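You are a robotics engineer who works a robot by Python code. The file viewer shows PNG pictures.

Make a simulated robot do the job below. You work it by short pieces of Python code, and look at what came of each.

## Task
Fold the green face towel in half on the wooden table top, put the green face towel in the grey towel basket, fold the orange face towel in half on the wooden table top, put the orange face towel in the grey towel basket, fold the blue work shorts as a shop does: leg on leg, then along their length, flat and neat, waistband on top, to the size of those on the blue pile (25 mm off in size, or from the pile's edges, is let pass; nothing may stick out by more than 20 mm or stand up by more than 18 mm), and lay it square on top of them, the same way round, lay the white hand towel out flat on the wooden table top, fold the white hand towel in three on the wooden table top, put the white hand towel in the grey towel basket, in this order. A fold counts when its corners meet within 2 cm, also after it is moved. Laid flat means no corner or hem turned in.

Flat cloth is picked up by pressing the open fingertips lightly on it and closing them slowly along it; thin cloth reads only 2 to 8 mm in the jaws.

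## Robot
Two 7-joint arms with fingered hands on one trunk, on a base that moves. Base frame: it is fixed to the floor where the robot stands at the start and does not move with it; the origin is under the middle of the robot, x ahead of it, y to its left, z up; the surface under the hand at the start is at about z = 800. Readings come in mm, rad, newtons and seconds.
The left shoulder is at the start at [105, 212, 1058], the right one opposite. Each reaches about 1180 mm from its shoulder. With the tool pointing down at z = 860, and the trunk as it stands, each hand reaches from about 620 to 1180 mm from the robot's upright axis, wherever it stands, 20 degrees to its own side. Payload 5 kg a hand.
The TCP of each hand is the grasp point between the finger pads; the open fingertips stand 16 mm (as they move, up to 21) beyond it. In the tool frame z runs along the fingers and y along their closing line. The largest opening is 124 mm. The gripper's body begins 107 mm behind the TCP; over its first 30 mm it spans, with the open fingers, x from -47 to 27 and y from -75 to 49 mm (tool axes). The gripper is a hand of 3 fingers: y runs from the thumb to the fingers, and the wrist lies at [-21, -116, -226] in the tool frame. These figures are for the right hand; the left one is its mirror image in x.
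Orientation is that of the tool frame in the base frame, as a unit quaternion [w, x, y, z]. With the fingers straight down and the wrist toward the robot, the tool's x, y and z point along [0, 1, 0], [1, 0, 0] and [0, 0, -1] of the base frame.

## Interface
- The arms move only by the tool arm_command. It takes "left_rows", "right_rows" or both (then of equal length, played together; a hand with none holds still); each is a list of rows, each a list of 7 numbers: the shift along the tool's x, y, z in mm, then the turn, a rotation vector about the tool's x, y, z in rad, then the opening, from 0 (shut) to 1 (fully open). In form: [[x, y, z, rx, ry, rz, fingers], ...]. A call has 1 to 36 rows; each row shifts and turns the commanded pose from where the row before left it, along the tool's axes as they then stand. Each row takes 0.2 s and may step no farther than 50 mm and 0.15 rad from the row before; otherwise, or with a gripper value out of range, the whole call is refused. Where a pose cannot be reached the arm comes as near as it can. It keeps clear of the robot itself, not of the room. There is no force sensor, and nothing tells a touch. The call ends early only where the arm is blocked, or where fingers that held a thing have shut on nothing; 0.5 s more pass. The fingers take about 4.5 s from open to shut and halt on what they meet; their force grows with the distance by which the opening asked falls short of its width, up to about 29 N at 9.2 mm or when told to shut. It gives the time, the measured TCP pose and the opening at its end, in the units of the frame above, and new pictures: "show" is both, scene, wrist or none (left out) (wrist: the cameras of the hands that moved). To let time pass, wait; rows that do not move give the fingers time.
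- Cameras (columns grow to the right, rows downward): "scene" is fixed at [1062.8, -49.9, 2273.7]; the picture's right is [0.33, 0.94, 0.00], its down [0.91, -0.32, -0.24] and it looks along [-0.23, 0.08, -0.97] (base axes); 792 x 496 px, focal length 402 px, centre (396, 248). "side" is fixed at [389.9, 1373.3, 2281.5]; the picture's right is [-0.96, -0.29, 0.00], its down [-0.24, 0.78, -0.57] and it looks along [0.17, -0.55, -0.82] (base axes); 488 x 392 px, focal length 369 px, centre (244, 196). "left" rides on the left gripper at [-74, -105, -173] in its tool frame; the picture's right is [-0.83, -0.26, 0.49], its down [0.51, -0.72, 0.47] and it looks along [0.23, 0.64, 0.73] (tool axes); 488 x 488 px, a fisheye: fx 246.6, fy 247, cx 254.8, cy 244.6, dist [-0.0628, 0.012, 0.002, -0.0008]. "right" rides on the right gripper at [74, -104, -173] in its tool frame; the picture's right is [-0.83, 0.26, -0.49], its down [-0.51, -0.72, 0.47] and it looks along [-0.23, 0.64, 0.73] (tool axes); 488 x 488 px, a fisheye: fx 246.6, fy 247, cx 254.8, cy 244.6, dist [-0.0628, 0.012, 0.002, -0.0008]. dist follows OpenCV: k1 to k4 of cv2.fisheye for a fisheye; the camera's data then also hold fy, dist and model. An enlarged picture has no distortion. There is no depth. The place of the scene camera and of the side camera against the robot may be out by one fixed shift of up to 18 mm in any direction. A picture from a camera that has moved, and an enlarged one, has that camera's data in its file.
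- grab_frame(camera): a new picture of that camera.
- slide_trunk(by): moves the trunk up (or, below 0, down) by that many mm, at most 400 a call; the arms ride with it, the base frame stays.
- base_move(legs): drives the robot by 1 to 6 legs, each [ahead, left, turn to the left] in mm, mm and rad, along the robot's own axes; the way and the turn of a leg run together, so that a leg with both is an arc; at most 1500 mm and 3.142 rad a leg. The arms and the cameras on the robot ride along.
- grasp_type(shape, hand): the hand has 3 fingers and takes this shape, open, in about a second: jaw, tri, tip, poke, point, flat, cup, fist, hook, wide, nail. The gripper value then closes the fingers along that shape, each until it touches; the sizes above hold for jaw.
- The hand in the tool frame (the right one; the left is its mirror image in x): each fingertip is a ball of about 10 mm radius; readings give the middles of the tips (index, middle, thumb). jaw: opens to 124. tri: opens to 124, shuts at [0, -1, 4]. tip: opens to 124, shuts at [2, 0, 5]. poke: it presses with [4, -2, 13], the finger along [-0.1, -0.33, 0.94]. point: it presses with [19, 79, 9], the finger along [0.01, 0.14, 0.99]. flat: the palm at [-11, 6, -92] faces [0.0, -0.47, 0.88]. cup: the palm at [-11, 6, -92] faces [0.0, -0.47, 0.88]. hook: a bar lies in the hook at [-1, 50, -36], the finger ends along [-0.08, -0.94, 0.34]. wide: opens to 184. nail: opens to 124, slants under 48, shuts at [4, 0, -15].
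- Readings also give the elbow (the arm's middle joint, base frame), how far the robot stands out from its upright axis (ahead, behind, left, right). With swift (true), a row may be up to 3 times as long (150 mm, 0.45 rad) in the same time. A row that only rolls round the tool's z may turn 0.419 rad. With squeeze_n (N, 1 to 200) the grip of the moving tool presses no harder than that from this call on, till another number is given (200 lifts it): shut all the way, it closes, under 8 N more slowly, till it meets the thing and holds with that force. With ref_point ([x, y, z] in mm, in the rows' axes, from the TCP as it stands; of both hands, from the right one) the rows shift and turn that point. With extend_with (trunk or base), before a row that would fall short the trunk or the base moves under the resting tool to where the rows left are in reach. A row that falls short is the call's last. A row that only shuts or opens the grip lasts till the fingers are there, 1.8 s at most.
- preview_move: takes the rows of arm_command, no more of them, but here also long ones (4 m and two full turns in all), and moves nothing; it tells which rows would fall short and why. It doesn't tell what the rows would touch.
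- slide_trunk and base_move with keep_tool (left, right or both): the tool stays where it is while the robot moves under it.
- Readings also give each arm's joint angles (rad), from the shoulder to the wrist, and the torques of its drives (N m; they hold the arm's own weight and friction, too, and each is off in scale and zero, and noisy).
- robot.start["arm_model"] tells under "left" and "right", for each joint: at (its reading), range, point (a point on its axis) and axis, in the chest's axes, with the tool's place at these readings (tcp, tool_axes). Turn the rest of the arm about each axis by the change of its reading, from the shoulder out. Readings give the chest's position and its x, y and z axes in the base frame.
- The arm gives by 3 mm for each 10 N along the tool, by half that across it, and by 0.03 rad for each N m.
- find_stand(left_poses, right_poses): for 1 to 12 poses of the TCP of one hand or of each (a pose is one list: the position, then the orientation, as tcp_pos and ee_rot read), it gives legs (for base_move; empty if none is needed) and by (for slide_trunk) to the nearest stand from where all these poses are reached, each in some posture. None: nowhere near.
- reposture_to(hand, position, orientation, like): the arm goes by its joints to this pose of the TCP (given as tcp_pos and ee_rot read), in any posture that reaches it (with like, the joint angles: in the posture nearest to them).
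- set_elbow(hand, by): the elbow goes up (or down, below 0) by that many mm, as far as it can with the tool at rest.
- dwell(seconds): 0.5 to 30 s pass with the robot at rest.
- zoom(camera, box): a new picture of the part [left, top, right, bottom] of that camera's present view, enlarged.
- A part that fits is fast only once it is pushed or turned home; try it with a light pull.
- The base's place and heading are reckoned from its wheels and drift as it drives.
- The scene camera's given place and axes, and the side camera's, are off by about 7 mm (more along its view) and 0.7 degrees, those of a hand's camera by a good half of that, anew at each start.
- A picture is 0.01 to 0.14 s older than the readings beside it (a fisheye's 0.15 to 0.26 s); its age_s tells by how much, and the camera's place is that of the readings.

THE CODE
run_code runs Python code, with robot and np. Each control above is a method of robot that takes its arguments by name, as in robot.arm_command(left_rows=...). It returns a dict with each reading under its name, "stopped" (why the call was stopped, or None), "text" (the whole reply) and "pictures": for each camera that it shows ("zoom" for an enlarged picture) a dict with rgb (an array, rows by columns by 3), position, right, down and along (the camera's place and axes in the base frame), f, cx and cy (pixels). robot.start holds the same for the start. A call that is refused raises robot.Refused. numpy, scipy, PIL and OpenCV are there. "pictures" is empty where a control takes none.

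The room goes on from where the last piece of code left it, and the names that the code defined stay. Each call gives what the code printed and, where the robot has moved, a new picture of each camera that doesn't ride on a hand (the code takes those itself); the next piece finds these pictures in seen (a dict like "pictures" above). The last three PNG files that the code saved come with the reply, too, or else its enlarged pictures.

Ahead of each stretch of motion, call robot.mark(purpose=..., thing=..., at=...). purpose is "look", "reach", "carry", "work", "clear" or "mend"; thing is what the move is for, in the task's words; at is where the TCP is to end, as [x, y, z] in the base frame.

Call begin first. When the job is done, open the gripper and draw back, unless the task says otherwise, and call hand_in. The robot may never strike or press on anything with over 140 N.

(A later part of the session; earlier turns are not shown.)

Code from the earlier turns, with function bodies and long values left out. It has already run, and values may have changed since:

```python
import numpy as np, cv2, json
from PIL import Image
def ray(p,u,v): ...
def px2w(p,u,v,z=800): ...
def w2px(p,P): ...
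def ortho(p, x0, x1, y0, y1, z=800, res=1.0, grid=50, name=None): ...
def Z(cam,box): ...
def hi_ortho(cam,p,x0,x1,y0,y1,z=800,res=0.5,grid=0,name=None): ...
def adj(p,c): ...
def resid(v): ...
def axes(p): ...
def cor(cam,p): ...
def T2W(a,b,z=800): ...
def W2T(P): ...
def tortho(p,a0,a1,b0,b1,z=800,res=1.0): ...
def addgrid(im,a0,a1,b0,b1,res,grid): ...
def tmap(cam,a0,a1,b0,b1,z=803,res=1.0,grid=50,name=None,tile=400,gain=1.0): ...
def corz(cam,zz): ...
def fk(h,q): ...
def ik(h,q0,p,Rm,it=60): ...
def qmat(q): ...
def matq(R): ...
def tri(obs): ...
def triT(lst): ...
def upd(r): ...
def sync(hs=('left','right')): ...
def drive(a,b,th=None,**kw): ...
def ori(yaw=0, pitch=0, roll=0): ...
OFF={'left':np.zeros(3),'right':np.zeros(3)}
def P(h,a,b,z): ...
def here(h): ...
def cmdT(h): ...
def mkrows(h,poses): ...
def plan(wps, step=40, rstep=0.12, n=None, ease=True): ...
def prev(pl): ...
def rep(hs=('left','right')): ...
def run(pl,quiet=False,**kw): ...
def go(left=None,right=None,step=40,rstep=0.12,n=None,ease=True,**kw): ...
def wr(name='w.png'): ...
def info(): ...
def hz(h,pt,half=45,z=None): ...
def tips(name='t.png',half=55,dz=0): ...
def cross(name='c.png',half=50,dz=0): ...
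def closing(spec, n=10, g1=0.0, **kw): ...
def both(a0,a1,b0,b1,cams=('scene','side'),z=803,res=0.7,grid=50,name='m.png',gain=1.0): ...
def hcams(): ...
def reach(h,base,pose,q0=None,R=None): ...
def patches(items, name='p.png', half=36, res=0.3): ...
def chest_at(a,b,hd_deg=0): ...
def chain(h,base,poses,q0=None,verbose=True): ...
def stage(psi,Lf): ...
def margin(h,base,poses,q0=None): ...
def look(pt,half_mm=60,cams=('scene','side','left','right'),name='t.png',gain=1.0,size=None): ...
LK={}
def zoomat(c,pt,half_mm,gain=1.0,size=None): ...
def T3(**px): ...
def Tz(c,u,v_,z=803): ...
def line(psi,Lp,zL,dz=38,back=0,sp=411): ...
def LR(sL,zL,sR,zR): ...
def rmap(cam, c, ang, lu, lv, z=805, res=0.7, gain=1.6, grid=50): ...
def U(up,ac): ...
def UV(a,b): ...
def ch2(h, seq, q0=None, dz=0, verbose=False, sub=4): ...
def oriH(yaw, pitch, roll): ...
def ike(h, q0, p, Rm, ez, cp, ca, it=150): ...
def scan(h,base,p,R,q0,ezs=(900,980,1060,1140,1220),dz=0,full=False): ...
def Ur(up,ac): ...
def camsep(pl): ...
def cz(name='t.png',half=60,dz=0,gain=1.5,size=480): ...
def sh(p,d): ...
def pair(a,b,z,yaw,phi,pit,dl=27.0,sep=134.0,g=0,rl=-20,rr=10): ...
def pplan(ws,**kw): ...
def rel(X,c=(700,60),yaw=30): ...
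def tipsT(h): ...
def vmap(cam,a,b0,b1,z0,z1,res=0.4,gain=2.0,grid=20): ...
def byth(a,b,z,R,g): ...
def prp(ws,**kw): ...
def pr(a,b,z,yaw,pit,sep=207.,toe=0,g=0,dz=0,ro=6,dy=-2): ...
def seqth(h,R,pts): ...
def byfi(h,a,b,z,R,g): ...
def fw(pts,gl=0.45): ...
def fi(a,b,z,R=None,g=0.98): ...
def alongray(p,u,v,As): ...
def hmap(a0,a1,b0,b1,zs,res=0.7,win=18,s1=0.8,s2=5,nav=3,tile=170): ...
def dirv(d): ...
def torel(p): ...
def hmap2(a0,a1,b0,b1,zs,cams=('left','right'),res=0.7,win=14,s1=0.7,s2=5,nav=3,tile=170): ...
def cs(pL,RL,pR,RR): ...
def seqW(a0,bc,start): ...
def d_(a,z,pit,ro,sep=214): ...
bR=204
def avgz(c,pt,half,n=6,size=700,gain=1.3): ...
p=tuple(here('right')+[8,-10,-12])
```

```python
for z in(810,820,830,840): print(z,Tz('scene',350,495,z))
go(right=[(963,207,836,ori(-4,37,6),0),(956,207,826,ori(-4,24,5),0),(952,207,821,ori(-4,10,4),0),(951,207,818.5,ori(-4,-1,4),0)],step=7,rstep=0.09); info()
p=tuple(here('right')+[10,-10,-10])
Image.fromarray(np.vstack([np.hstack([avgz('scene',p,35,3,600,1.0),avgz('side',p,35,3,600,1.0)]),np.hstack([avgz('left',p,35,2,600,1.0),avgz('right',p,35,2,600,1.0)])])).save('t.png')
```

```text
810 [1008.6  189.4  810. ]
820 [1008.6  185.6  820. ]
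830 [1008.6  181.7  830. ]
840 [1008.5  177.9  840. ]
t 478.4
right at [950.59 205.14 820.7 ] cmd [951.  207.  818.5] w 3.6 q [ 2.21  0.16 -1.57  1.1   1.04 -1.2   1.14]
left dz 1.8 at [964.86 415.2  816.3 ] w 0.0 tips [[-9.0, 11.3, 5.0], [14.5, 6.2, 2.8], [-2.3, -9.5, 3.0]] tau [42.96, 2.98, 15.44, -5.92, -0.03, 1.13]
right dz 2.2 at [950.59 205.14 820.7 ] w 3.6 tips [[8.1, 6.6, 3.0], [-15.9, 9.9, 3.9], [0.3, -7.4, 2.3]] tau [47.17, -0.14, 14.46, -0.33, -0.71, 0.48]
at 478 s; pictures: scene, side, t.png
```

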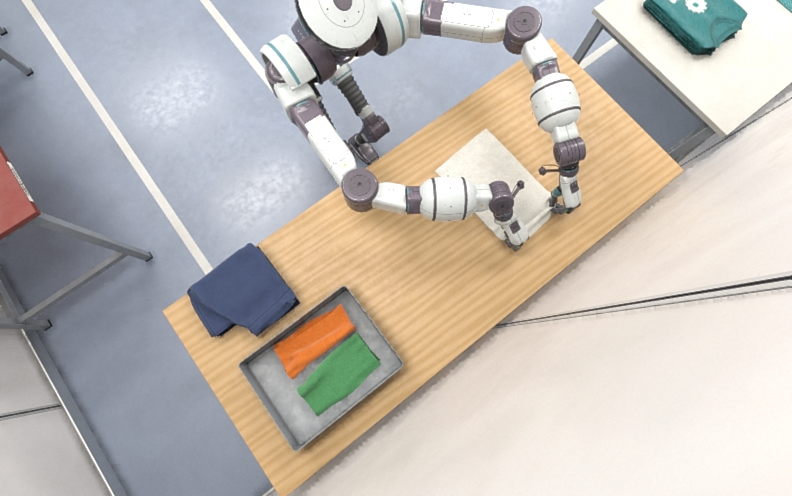

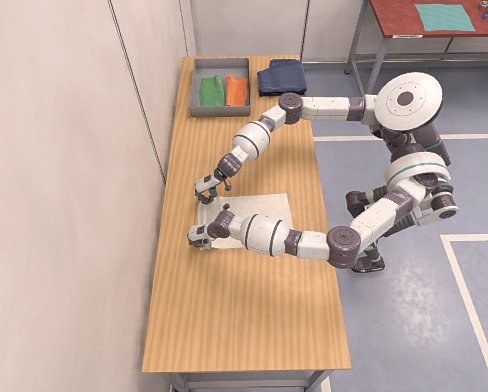

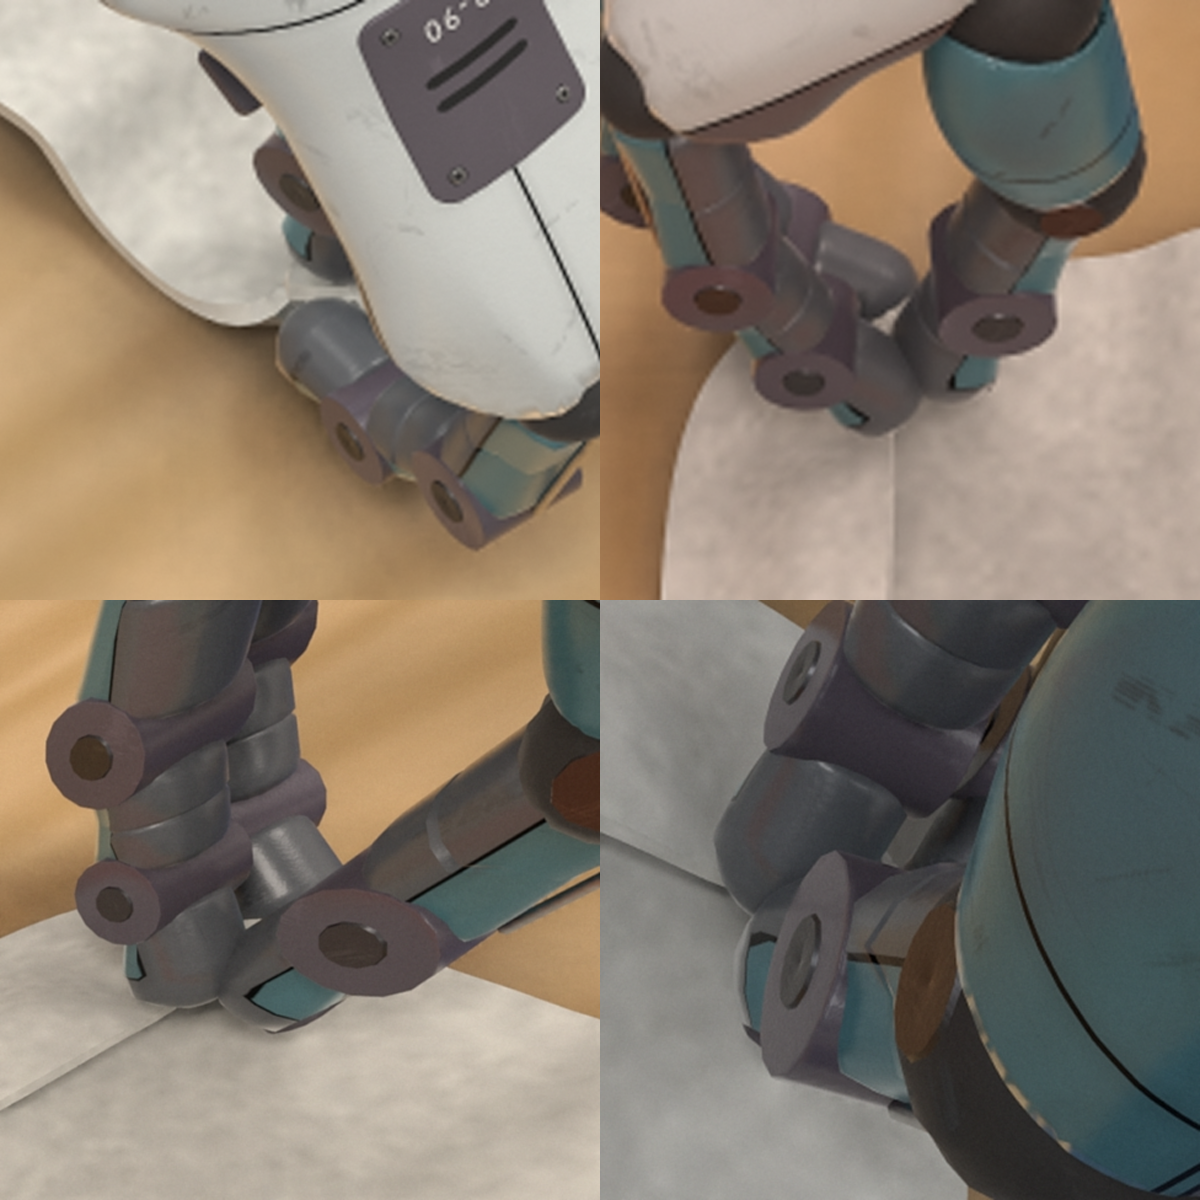

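```python
for uv in((62,590),(70,470),(90,400),(110,365),(135,340)): print('side',Tz('side',*uv,805))
for uv in((285,320),(240,325),(280,370),(310,400),(330,420),(385,482),(415,480),(445,510)): print('scene',Tz('scene',*uv,805))
print(tipsT('right'))
ims=[addgrid(np.mean([tmap(c,920,1020,150,270,z=805,res=0.2,grid=0,gain=1.1) for _ in range(4)],0).astype(np.uint8),920,1020,150,270,0.2,10) for c in('scene','side')]
o=OFF['left']; ims.append(addgrid(tmap('left',920-o[0],1020-o[0],150-o[1],270-o[1],z=805,res=0.2,grid=0,gain=1.1),920,1020,150,270,0.2,10)[:ims[0].shape[0],:ims[0].shape[1]])
Image.fromarray(np.hstack(ims)).save('m.png')
```

```text
side [1006.4  256.6  805. ]
side [1006.5  229.1  805. ]
side [1003.6  212.8  805. ]
side [1000.2  204.6  805. ]
side [995.6 198.8 805. ]
scene [958.9 193.  805. ]
scene [954.4 185.4 805. ]
scene [965.9 185.7 805. ]
scene [974.  186.4 805. ]
scene [979.3 186.9 805. ]
scene [995.1 187.3 805. ]
scene [998.3 192.1 805. ]
scene [1006.3  192.8  805. ]
[[957.7 213.  818.2]
 [959.3 188.9 815.5]
 [943.2 206.1 818.6]]
at 478 s; pictures: m.png
```

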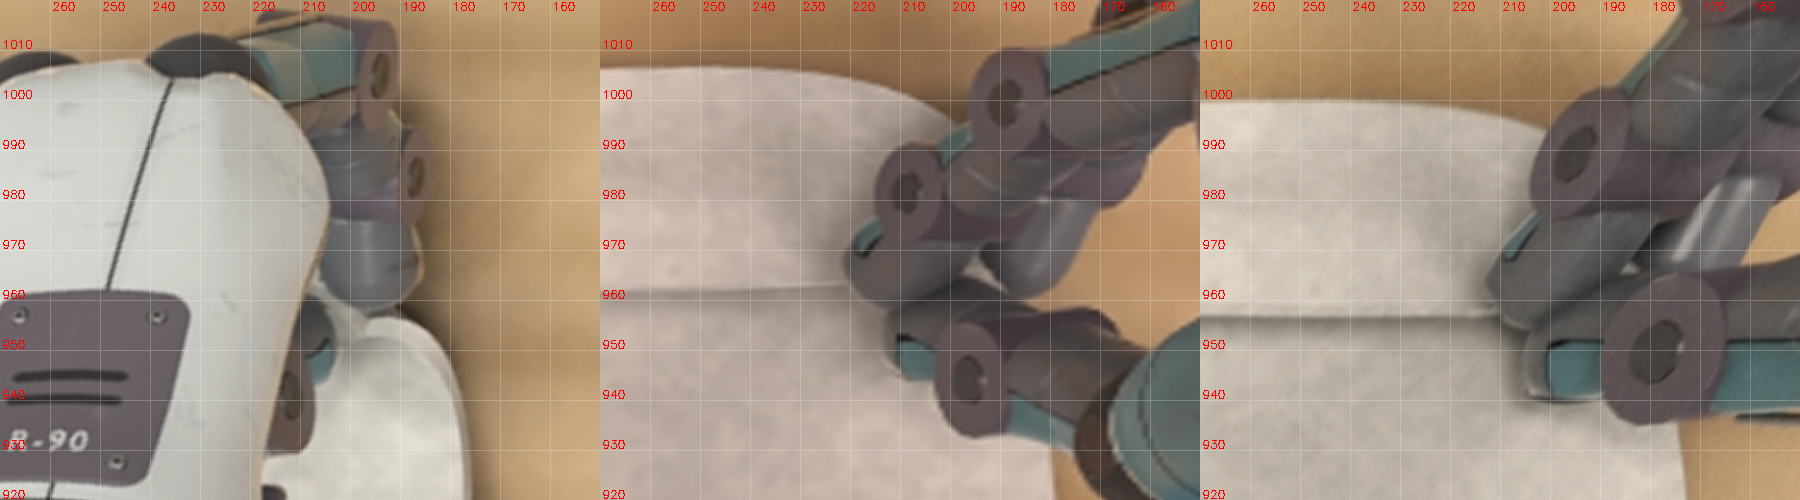

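```python
robot.mark(purpose='work',thing='white hand towel',at=T2W(978,197,819).tolist())
pl=plan({'left':[(969,417,815,ori(-4,-3,-3),0.08),(990,419,816.5,ori(-4,-4,-3),0.28)],'right':[(954,206,818,ori(-4,-3,1),0.08),(978,197,818.5,ori(-4,-4,0),0.28)]},n=12,ease=False)
# let the fingers come free first, then stroke
for h in pl:
    for i in range(12):
        p,R,g=pl[h][i]; pl[h][i]=(p,R,min(0.28,0.07+0.02*i))
print(camsep(pl)); r=robot.preview_move(**{h+'_rows':mkrows(h,pl[h]) for h in pl}); print(r['text'][:60])
if 'every row is in reach' in r['text']:
    run(pl); info(); both(880,1070,130,490,res=0.5,gain=0.75); cz(half=70,dz=10,gain=0.8)
```

```text
[92, 90, 88, 86, 84, 83, 83, 84, 85, 87, 89, 91]
every row is in reach
left fingertips at the last pose, as n
t 481.2
left at [988.51 417.14 819.  ] cmd [990.  419.  816.5] w 36.3 q [-0.78  2.47  1.26  1.04  1.64 -0.87  0.35]
right at [976.8  197.16 822.8 ] cmd [978.  197.  818.5] w 35.6 q [ 2.22  0.07 -1.56  0.9   1.09 -1.22  0.97]
left dz 2.5 at [988.51 417.14 819.  ] w 36.3 tips [[-8.5, 28.4, 4.3], [15.2, 29.1, 4.9], [0.1, -28.1, 3.1]] tau [45.41, 2.19, 13.81, -6.05, -0.16, 1.38]
right dz 4.3 at [976.8  197.16 822.8 ] w 35.6 tips [[7.7, 28.9, 5.4], [-16.3, 29.5, 5.2], [-1.0, -27.9, 3.8]] tau [46.11, 1.81, 9.78, -0.69, -1.1, 0.42]
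at 481 s; pictures: scene, side, m.png, t.png
```

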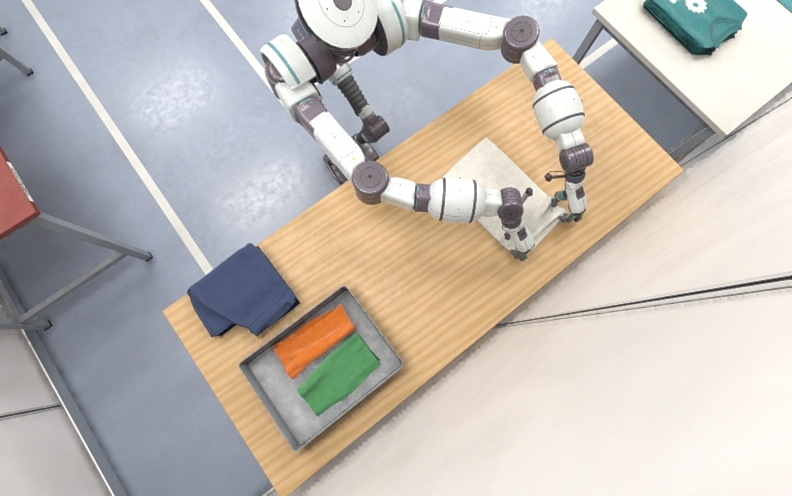

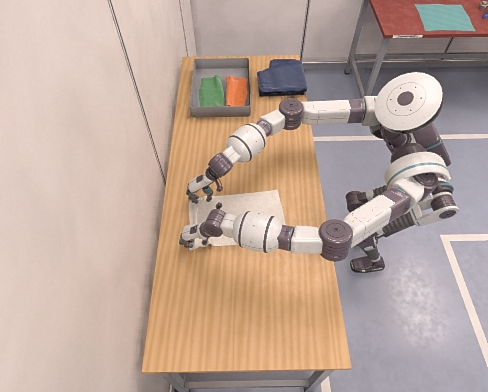

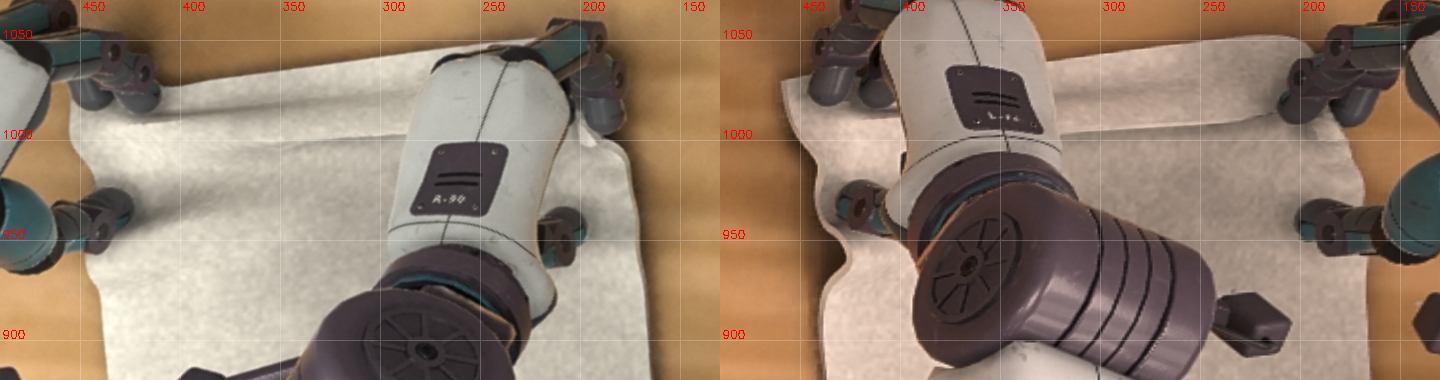

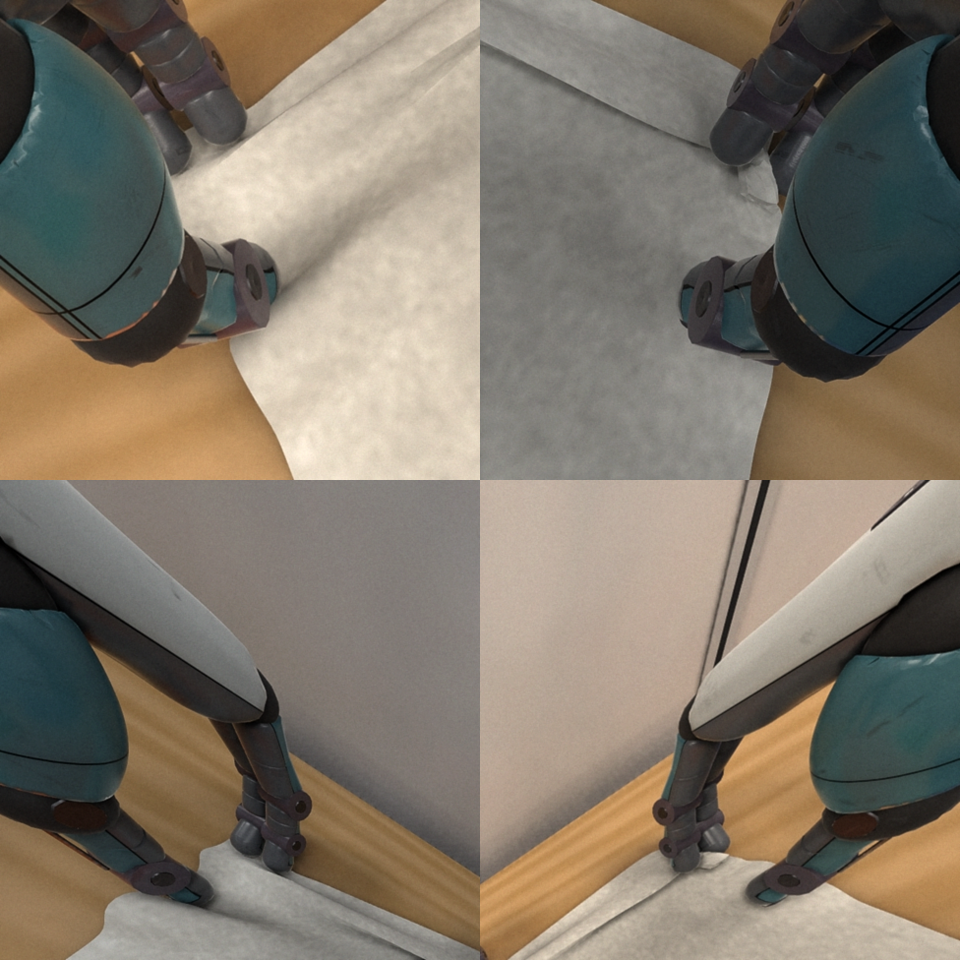

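```python
robot.mark(purpose='clear',thing='white hand towel',at=T2W(965,195,870).tolist())
go(left=[(989,419,832,None,0.28),(968,425,872,ori(-2,2,-3),0.28)],right=[(977,197,835,None,0.28),(965,195,872,ori(-2,2,3),0.28)],step=15); info()
both(560,1090,130,490,res=0.6,gain=0.75)
ims=[]
for cam in('left','right'):
    o=OFF[cam]; ims.append(addgrid(tmap(cam,900-o[0],1080-o[0],150-o[1],480-o[1],z=804,res=0.3,grid=0,gain=0.8),900,1080,150,480,0.3,20))
n=min(i.shape[1] for i in ims); Image.fromarray(np.vstack([i[:,:n] for i in ims])).save('h.png')
look((1025,200,805),45,gain=0.8,size=600,name='t.png')
```

```text
t 483.0
left at [967.68 423.23 872.3 ] cmd [968. 425. 872.] w 32.9 q [-0.67  2.36  1.22  1.25  1.52 -0.82  0.52]
right at [965.28 194.15 872.6 ] cmd [965. 195. 872.] w 33.7 q [ 2.27  0.17 -1.55  1.1   1.04 -1.2   1.07]
left dz 0.3 at [967.68 423.23 872.3 ] w 32.9 tips [[-9.4, 26.9, 5.1], [14.6, 27.0, 5.4], [0.0, -28.7, 4.2]] tau [43.67, 5.74, 17.73, -6.64, -0.12, 1.84]
right dz 0.6 at [965.28 194.15 872.6 ] w 33.7 tips [[7.8, 26.3, 5.5], [-16.1, 26.6, 4.9], [-1.0, -27.9, 3.8]] tau [50.58, 0.08, 15.13, 0.58, -0.98, 0.92]
at 483 s; pictures: scene, side, m.png, h.png, t.png
```

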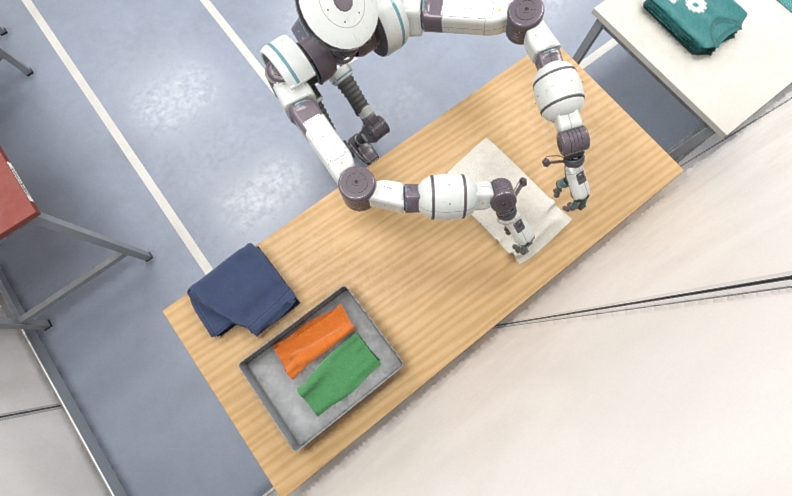

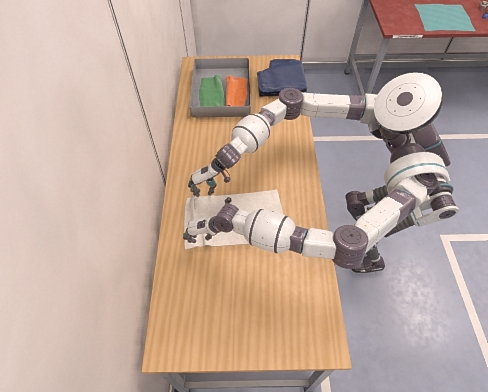

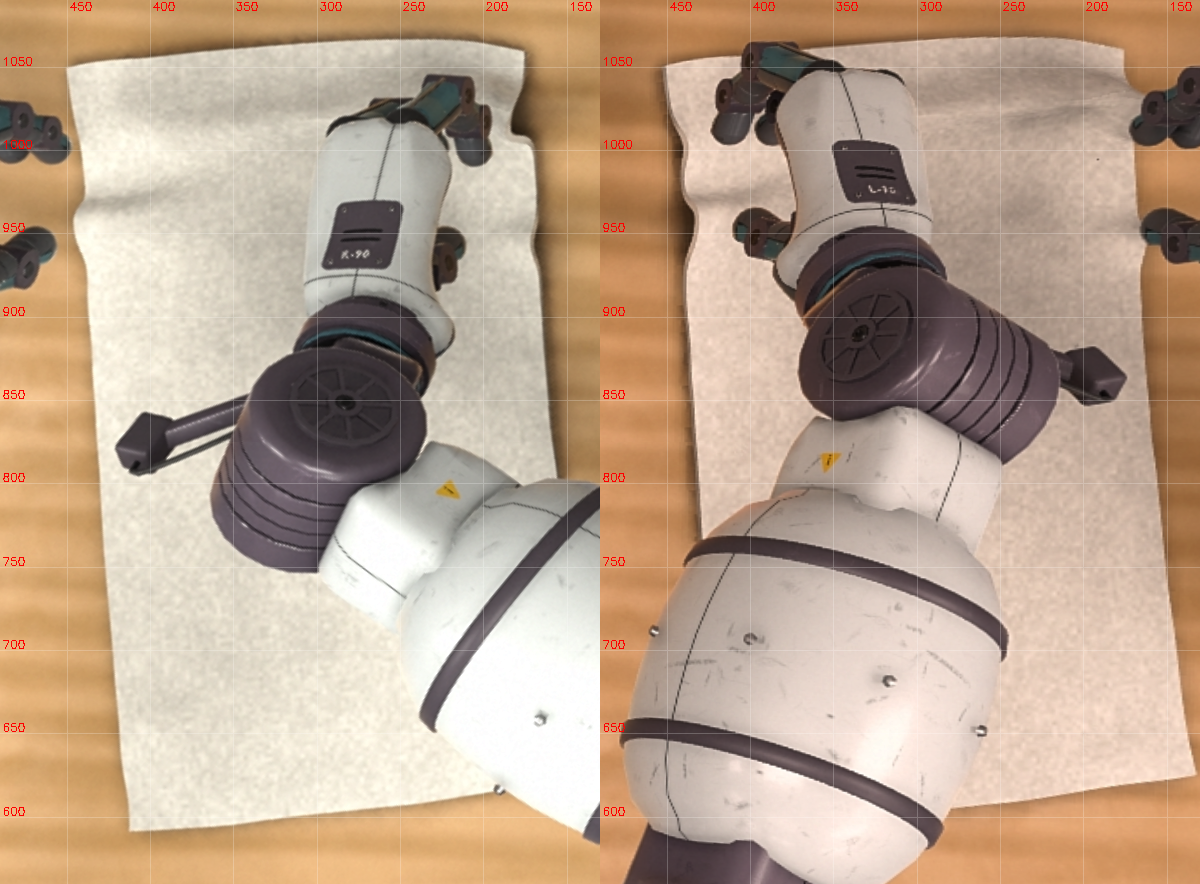

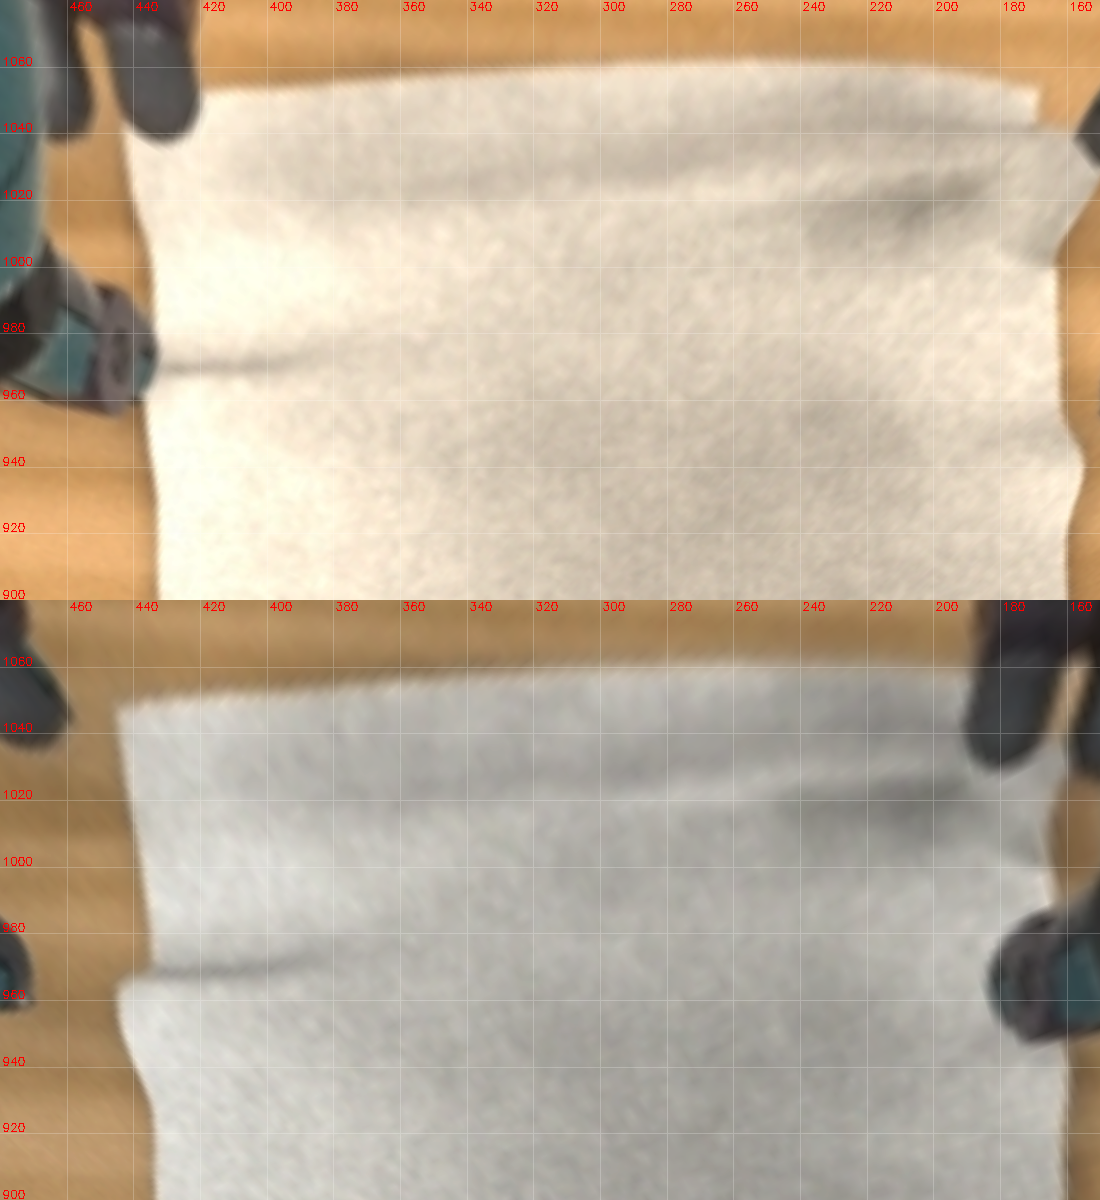

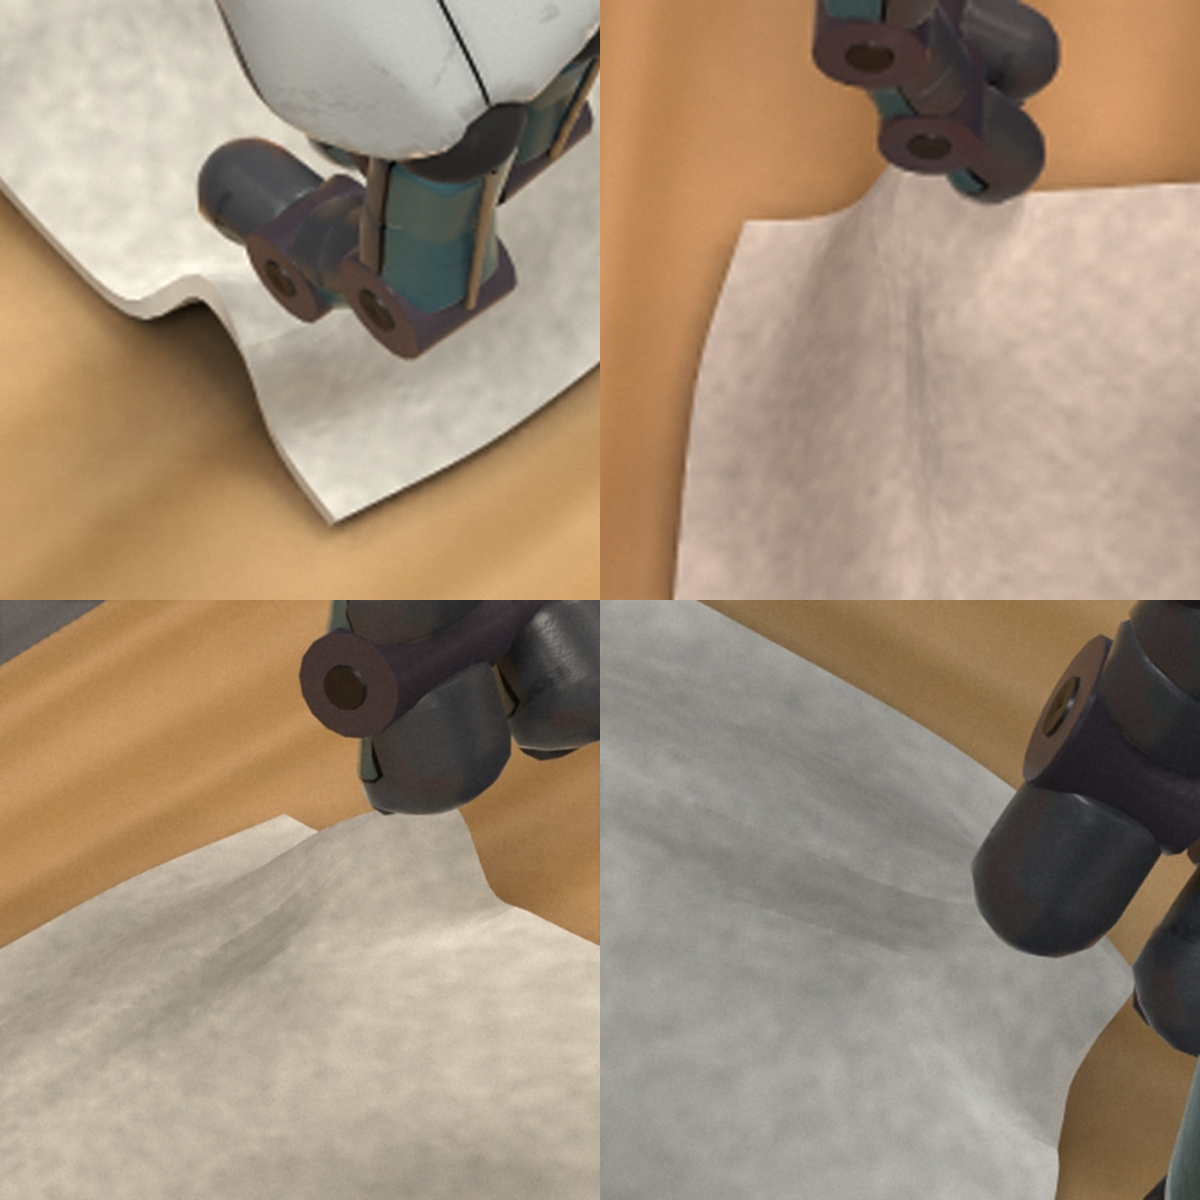

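```python
patches([('scene',1060,176,804),('side',1060,176,804),('left',1060,176,804),('right',900,166,804),('scene',900,166,804),('side',900,166,804),('scene',1050,450,804),('side',1050,450,804),('right',1050,450,804),('left',900,439,804),('scene',900,439,804),('side',900,439,804)])
look((960,442,808),35,gain=0.8,size=500,name='t.png')
```

```text
at 483 s; pictures: p.png, t.png
```

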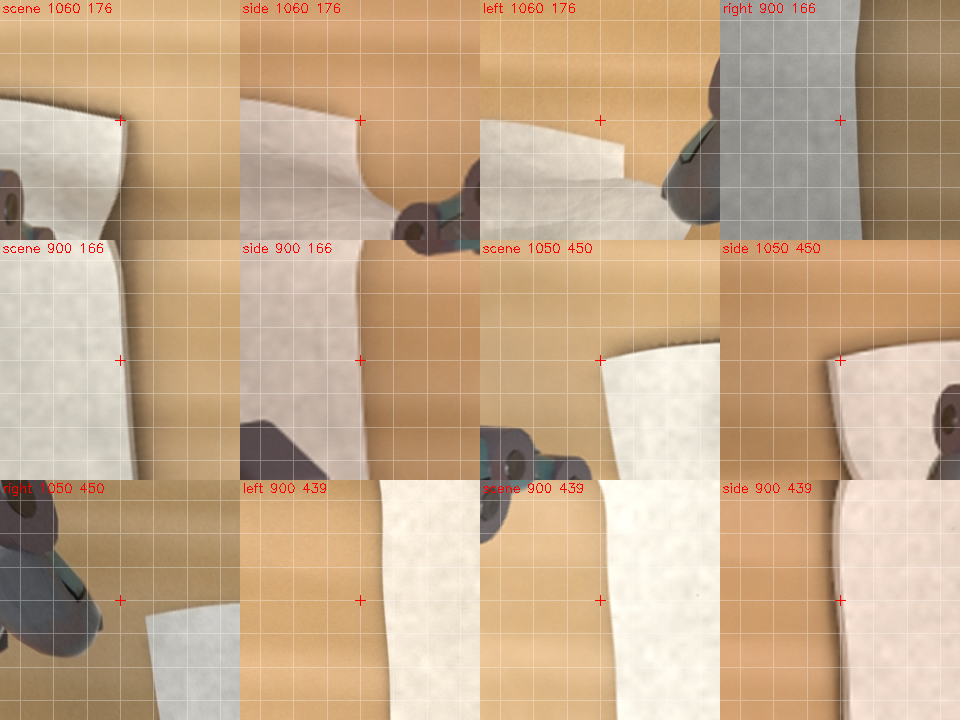

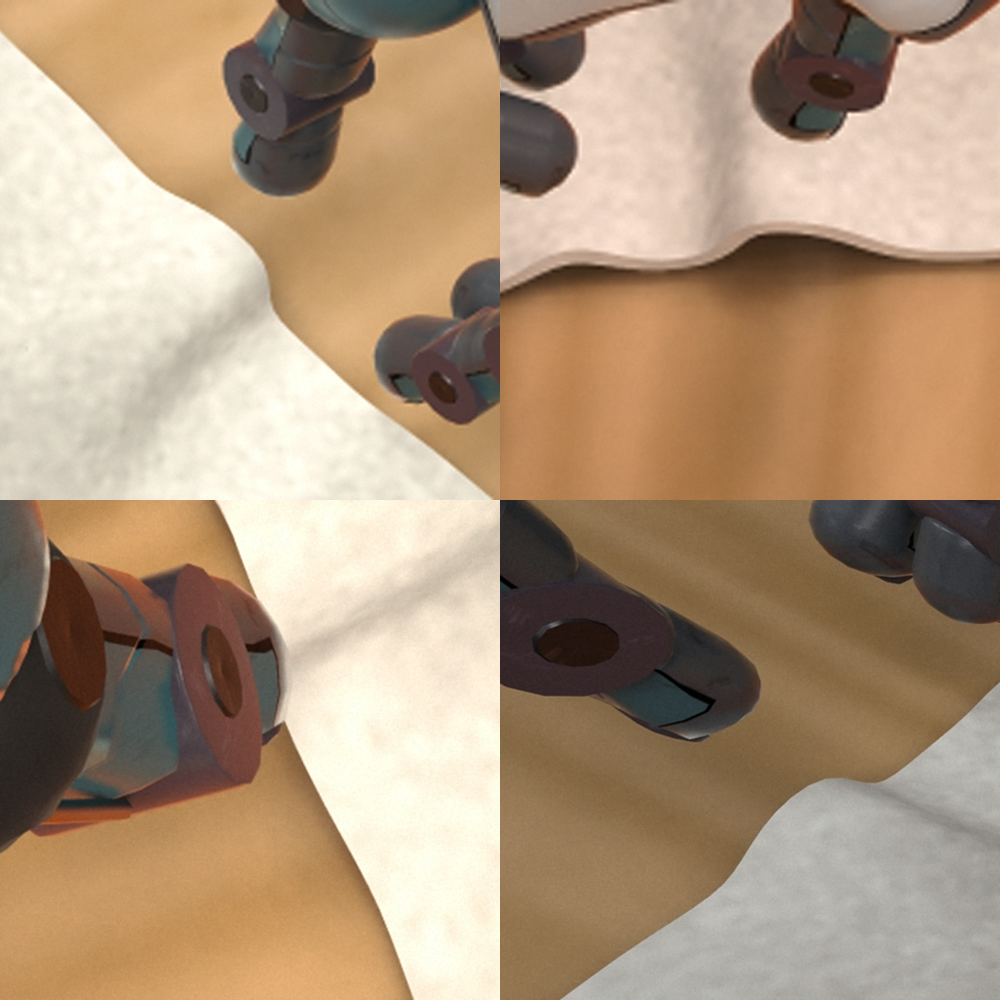

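```python
OFF['left']=OFF['left']+np.array([7,5.5,0]); OFF['right']=OFF['right']+np.array([5.5,6,0])
RL=ori(3,1.2,-2); RR=ori(9,1.3,2)
l0=byth(924,422,811,RL,0.66); r0=byth(978,191,813,RR,0.38); l1=byth(923,422,811,RL,0.76); r1=byth(977,191,813,RR,0.57)
print(np.round(l0[:3]),np.round(r0[:3]),np.round(l1[:3]),np.round(r1[:3]))
robot.mark(purpose='work',thing='white hand towel',at=T2W(r1[0],r1[1],815).tolist())
pl=plan({'left':[(l0[0],l0[1],845,RL,0.55),(l0[0],l0[1],826,RL,0.66),(l0[0],l0[1],813,RL,0.66)],'right':[(r0[0],r0[1],848,RR,0.38),(r0[0],r0[1],828,RR,0.38),(r0[0],r0[1],814.5,RR,0.38)]},step=7)
print(len(pl['left']),camsep(pl)); r=robot.preview_move(**{h+'_rows':mkrows(h,pl[h]) for h in pl}); print(r['text'][:60])
if 'every row is in reach' in r['text']:
    run(pl); info(); print(tipsT('left'),tipsT('right')); cz(half=90,dz=10,gain=0.8); both(880,1090,130,490,res=0.5,gain=0.75)
```

```text
[975. 425. 816.] [1012.  196.  817.] [980. 425. 816.] [1022.  198.  818.]
15 [108, 109, 110, 112, 113, 114, 115, 116, 116, 116, 116, 116, 116, 116, 116]
every row is in reach
left fingertips at the last pose, as n
t 486.4
left at [974.76 422.62 816.6 ] cmd [975.26 424.81 813.  ] w 81.1 q [-0.72  2.39  1.18  1.26  1.39 -0.8   0.72]
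right at [1011.4   194.69  817.8 ] cmd [1011.57  196.19  814.5 ] w 46.3 q [ 2.19  0.12 -1.52  0.89  1.12 -1.03  0.73]
left dz 3.6 at [974.76 422.62 816.6 ] w 81.1 tips [[-8.0, 49.8, 4.7], [16.4, 50.5, 4.6], [-0.1, -51.0, 4.9]] tau [41.37, 4.44, 15.21, -6.26, -0.04, 1.12]
right dz 3.3 at [1011.4   194.69  817.8 ] w 46.3 tips [[9.9, 33.0, 5.3], [-15.8, 32.7, 5.0], [0.3, -33.9, 2.7]] tau [47.3, -1.34, 11.22, 2.45, -0.47, 0.3]
[[1025.   417.1  813.4]
 [1024.5  441.5  812.7]
 [ 924.   419.7  810.4]] [[1042.6  209.8  813.6]
 [1046.2  184.3  812.9]
 [ 977.9  189.9  814.4]]
at 486 s; pictures: scene, side, t.png, m.png
```

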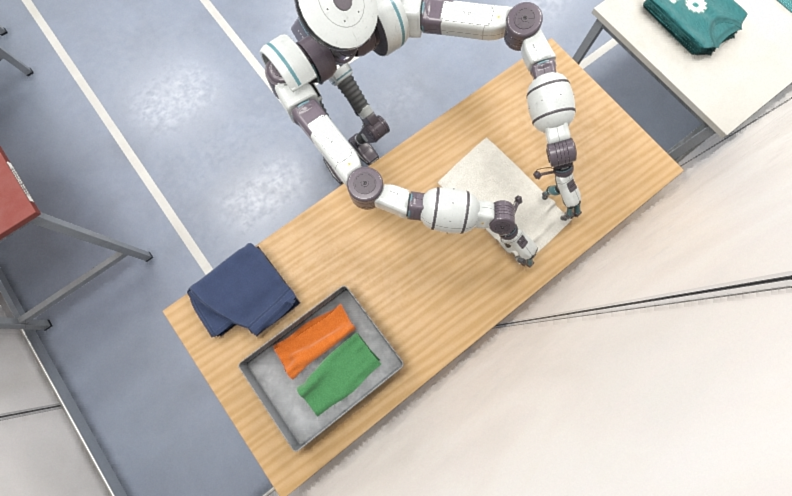

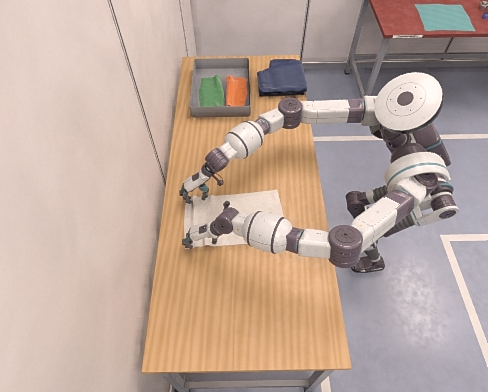

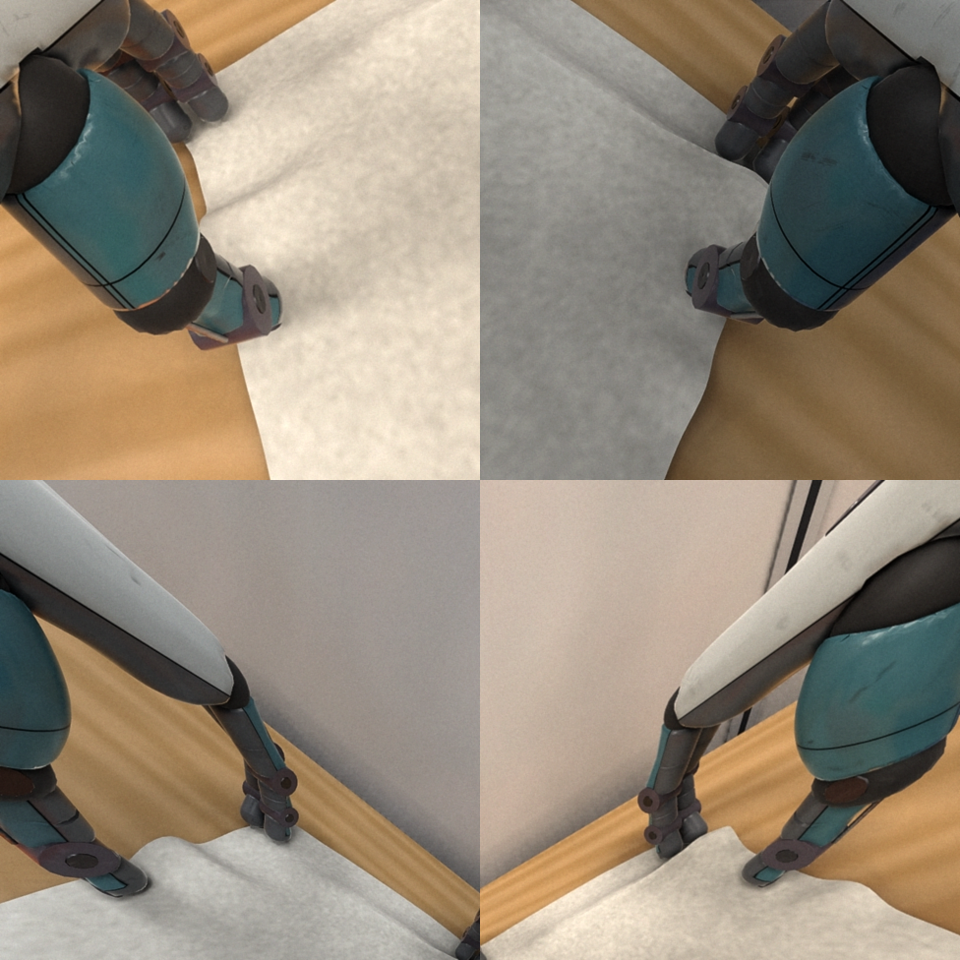

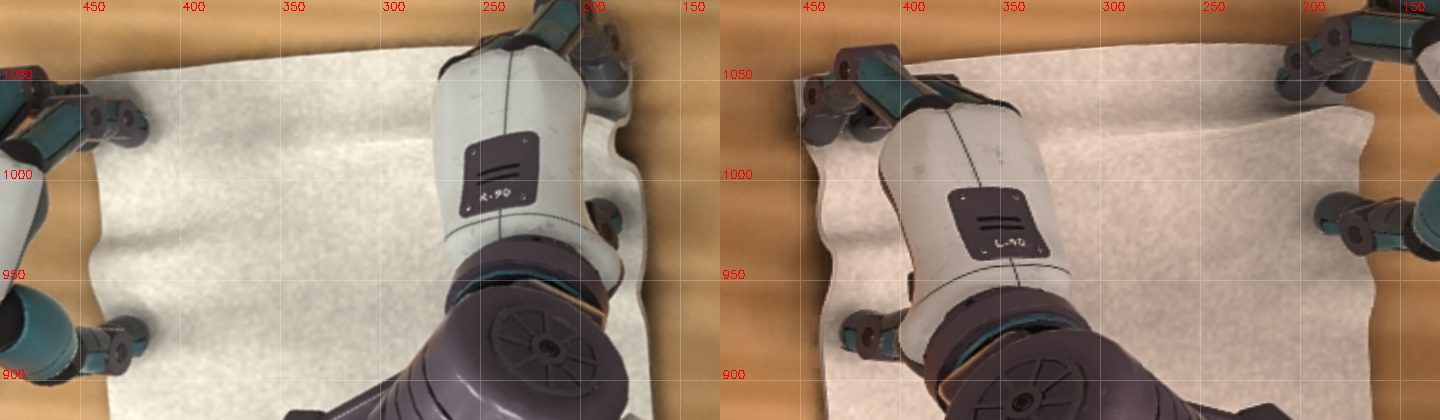

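```python
RL2=ori(3,0.0,-2)
pl=plan({'left':[(l0[0]+1,l0[1],813.3,RL2,0.68),(l1[0]+1,l1[1]+1,813.6,RL2,0.78)],'right':[(r0[0]+3,r0[1]+.5,814.7,RR,0.43),(r1[0]+1,r1[1],815,RR,0.58)]},n=7,ease=False)
run(pl); info(); print(tipsT('left'),tipsT('right')); cz(half=90,dz=10,gain=0.8); both(880,1090,130,490,res=0.5,gain=0.75)
```

```text
t 488.2
left at [980.24 424.06 816.2 ] cmd [981.45 426.13 813.6 ] w 99.8 q [-0.73  2.41  1.19  1.22  1.44 -0.81  0.67]
right at [1022.98  196.53  817.3 ] cmd [1023.2   198.04  815.  ] w 75.6 q [ 2.19  0.08 -1.51  0.81  1.13 -1.02  0.69]
left dz 2.6 at [980.24 424.06 816.2 ] w 99.8 tips [[-8.1, 57.5, 4.6], [14.3, 59.8, 5.4], [-0.1, -60.6, 4.0]] tau [42.24, 3.5, 15.16, -7.2, -0.23, 1.36]
right dz 2.3 at [1022.98  196.53  817.3 ] w 75.6 tips [[7.6, 47.9, 5.4], [-15.4, 48.5, 4.1], [1.0, -50.0, 2.7]] tau [50.17, -0.4, 12.46, 0.4, -0.77, 1.1]
[[1038.1  418.8  812.1]
 [1039.3  441.2  810.4]
 [ 919.7  420.7  812. ]] [[1069.2  211.6  813.1]
 [1073.3  189.   813.6]
 [ 973.5  189.9  813.6]]
at 489 s; pictures: scene, side, t.png, m.png
```

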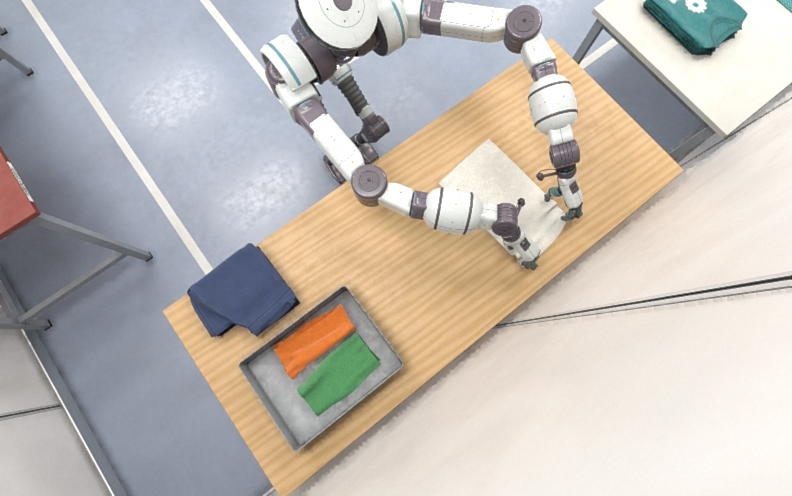

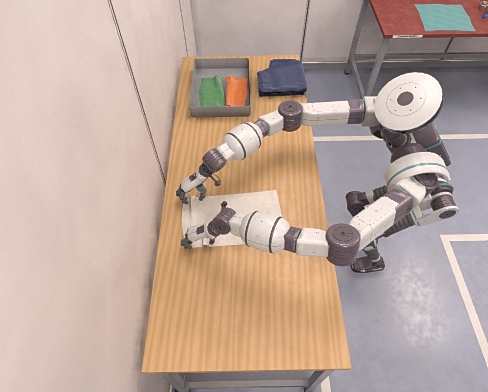

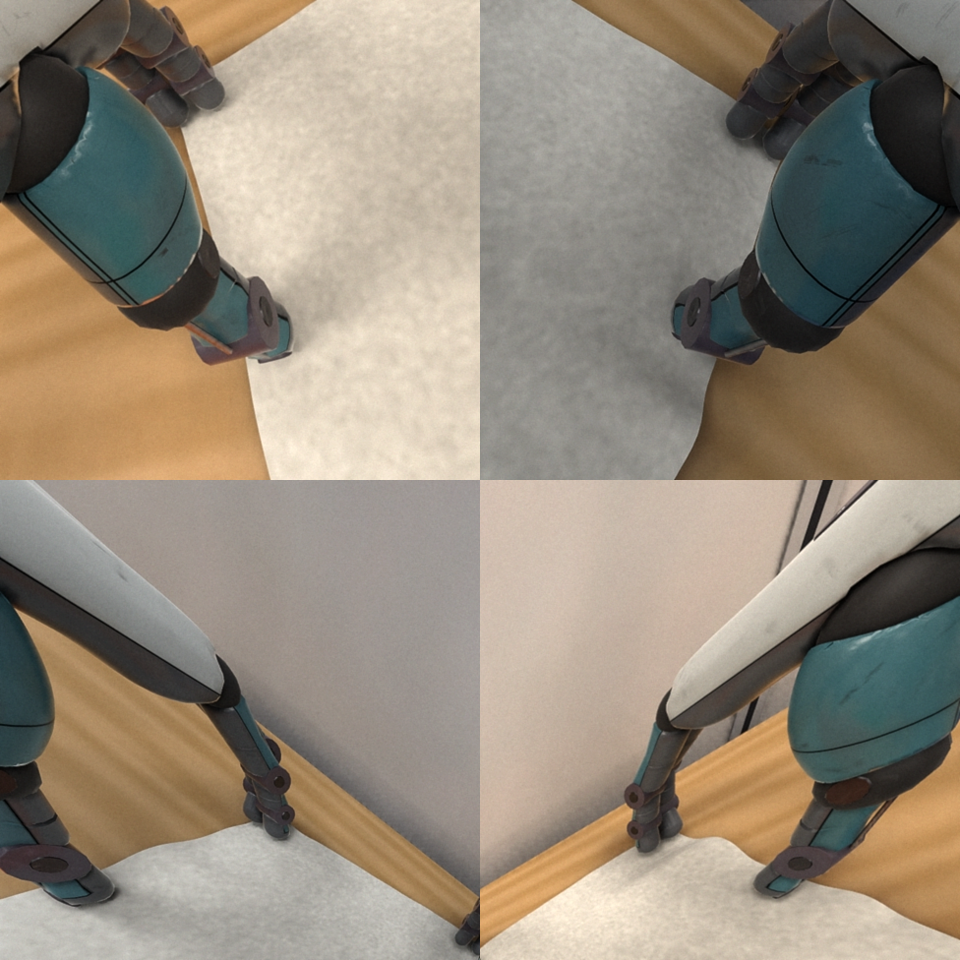

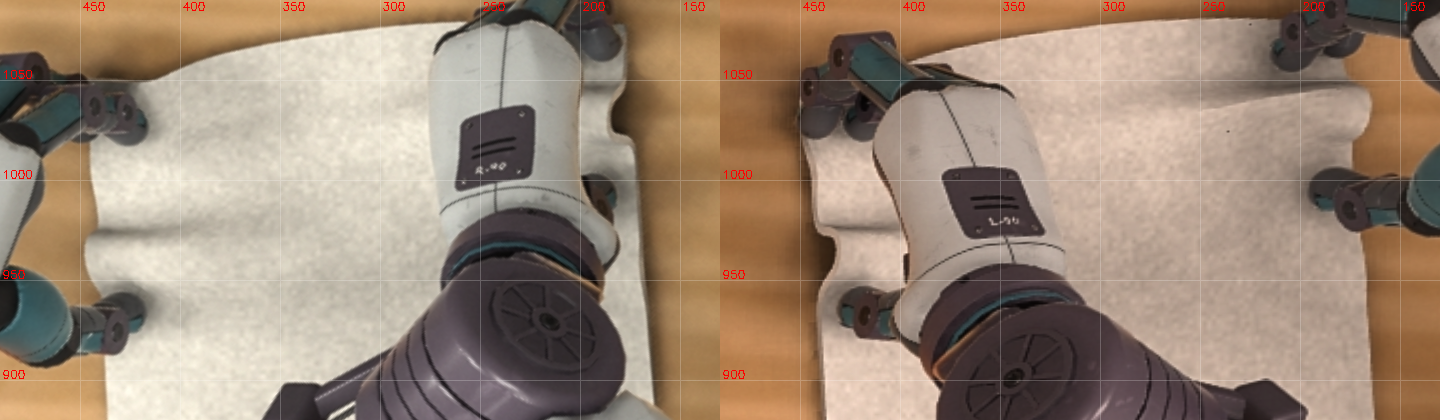

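```python
r=robot.grab_frame(camera='left'); print({k:v for k,v in r.items() if k not in('pictures',)})
cz(half=90,dz=10,gain=0.8); both(880,1110,130,490,res=0.5,gain=0.75)
```

```text
{'stopped': None, 'text': 'taken', 'taken': ''}
at 489 s; pictures: t.png, m.png
```

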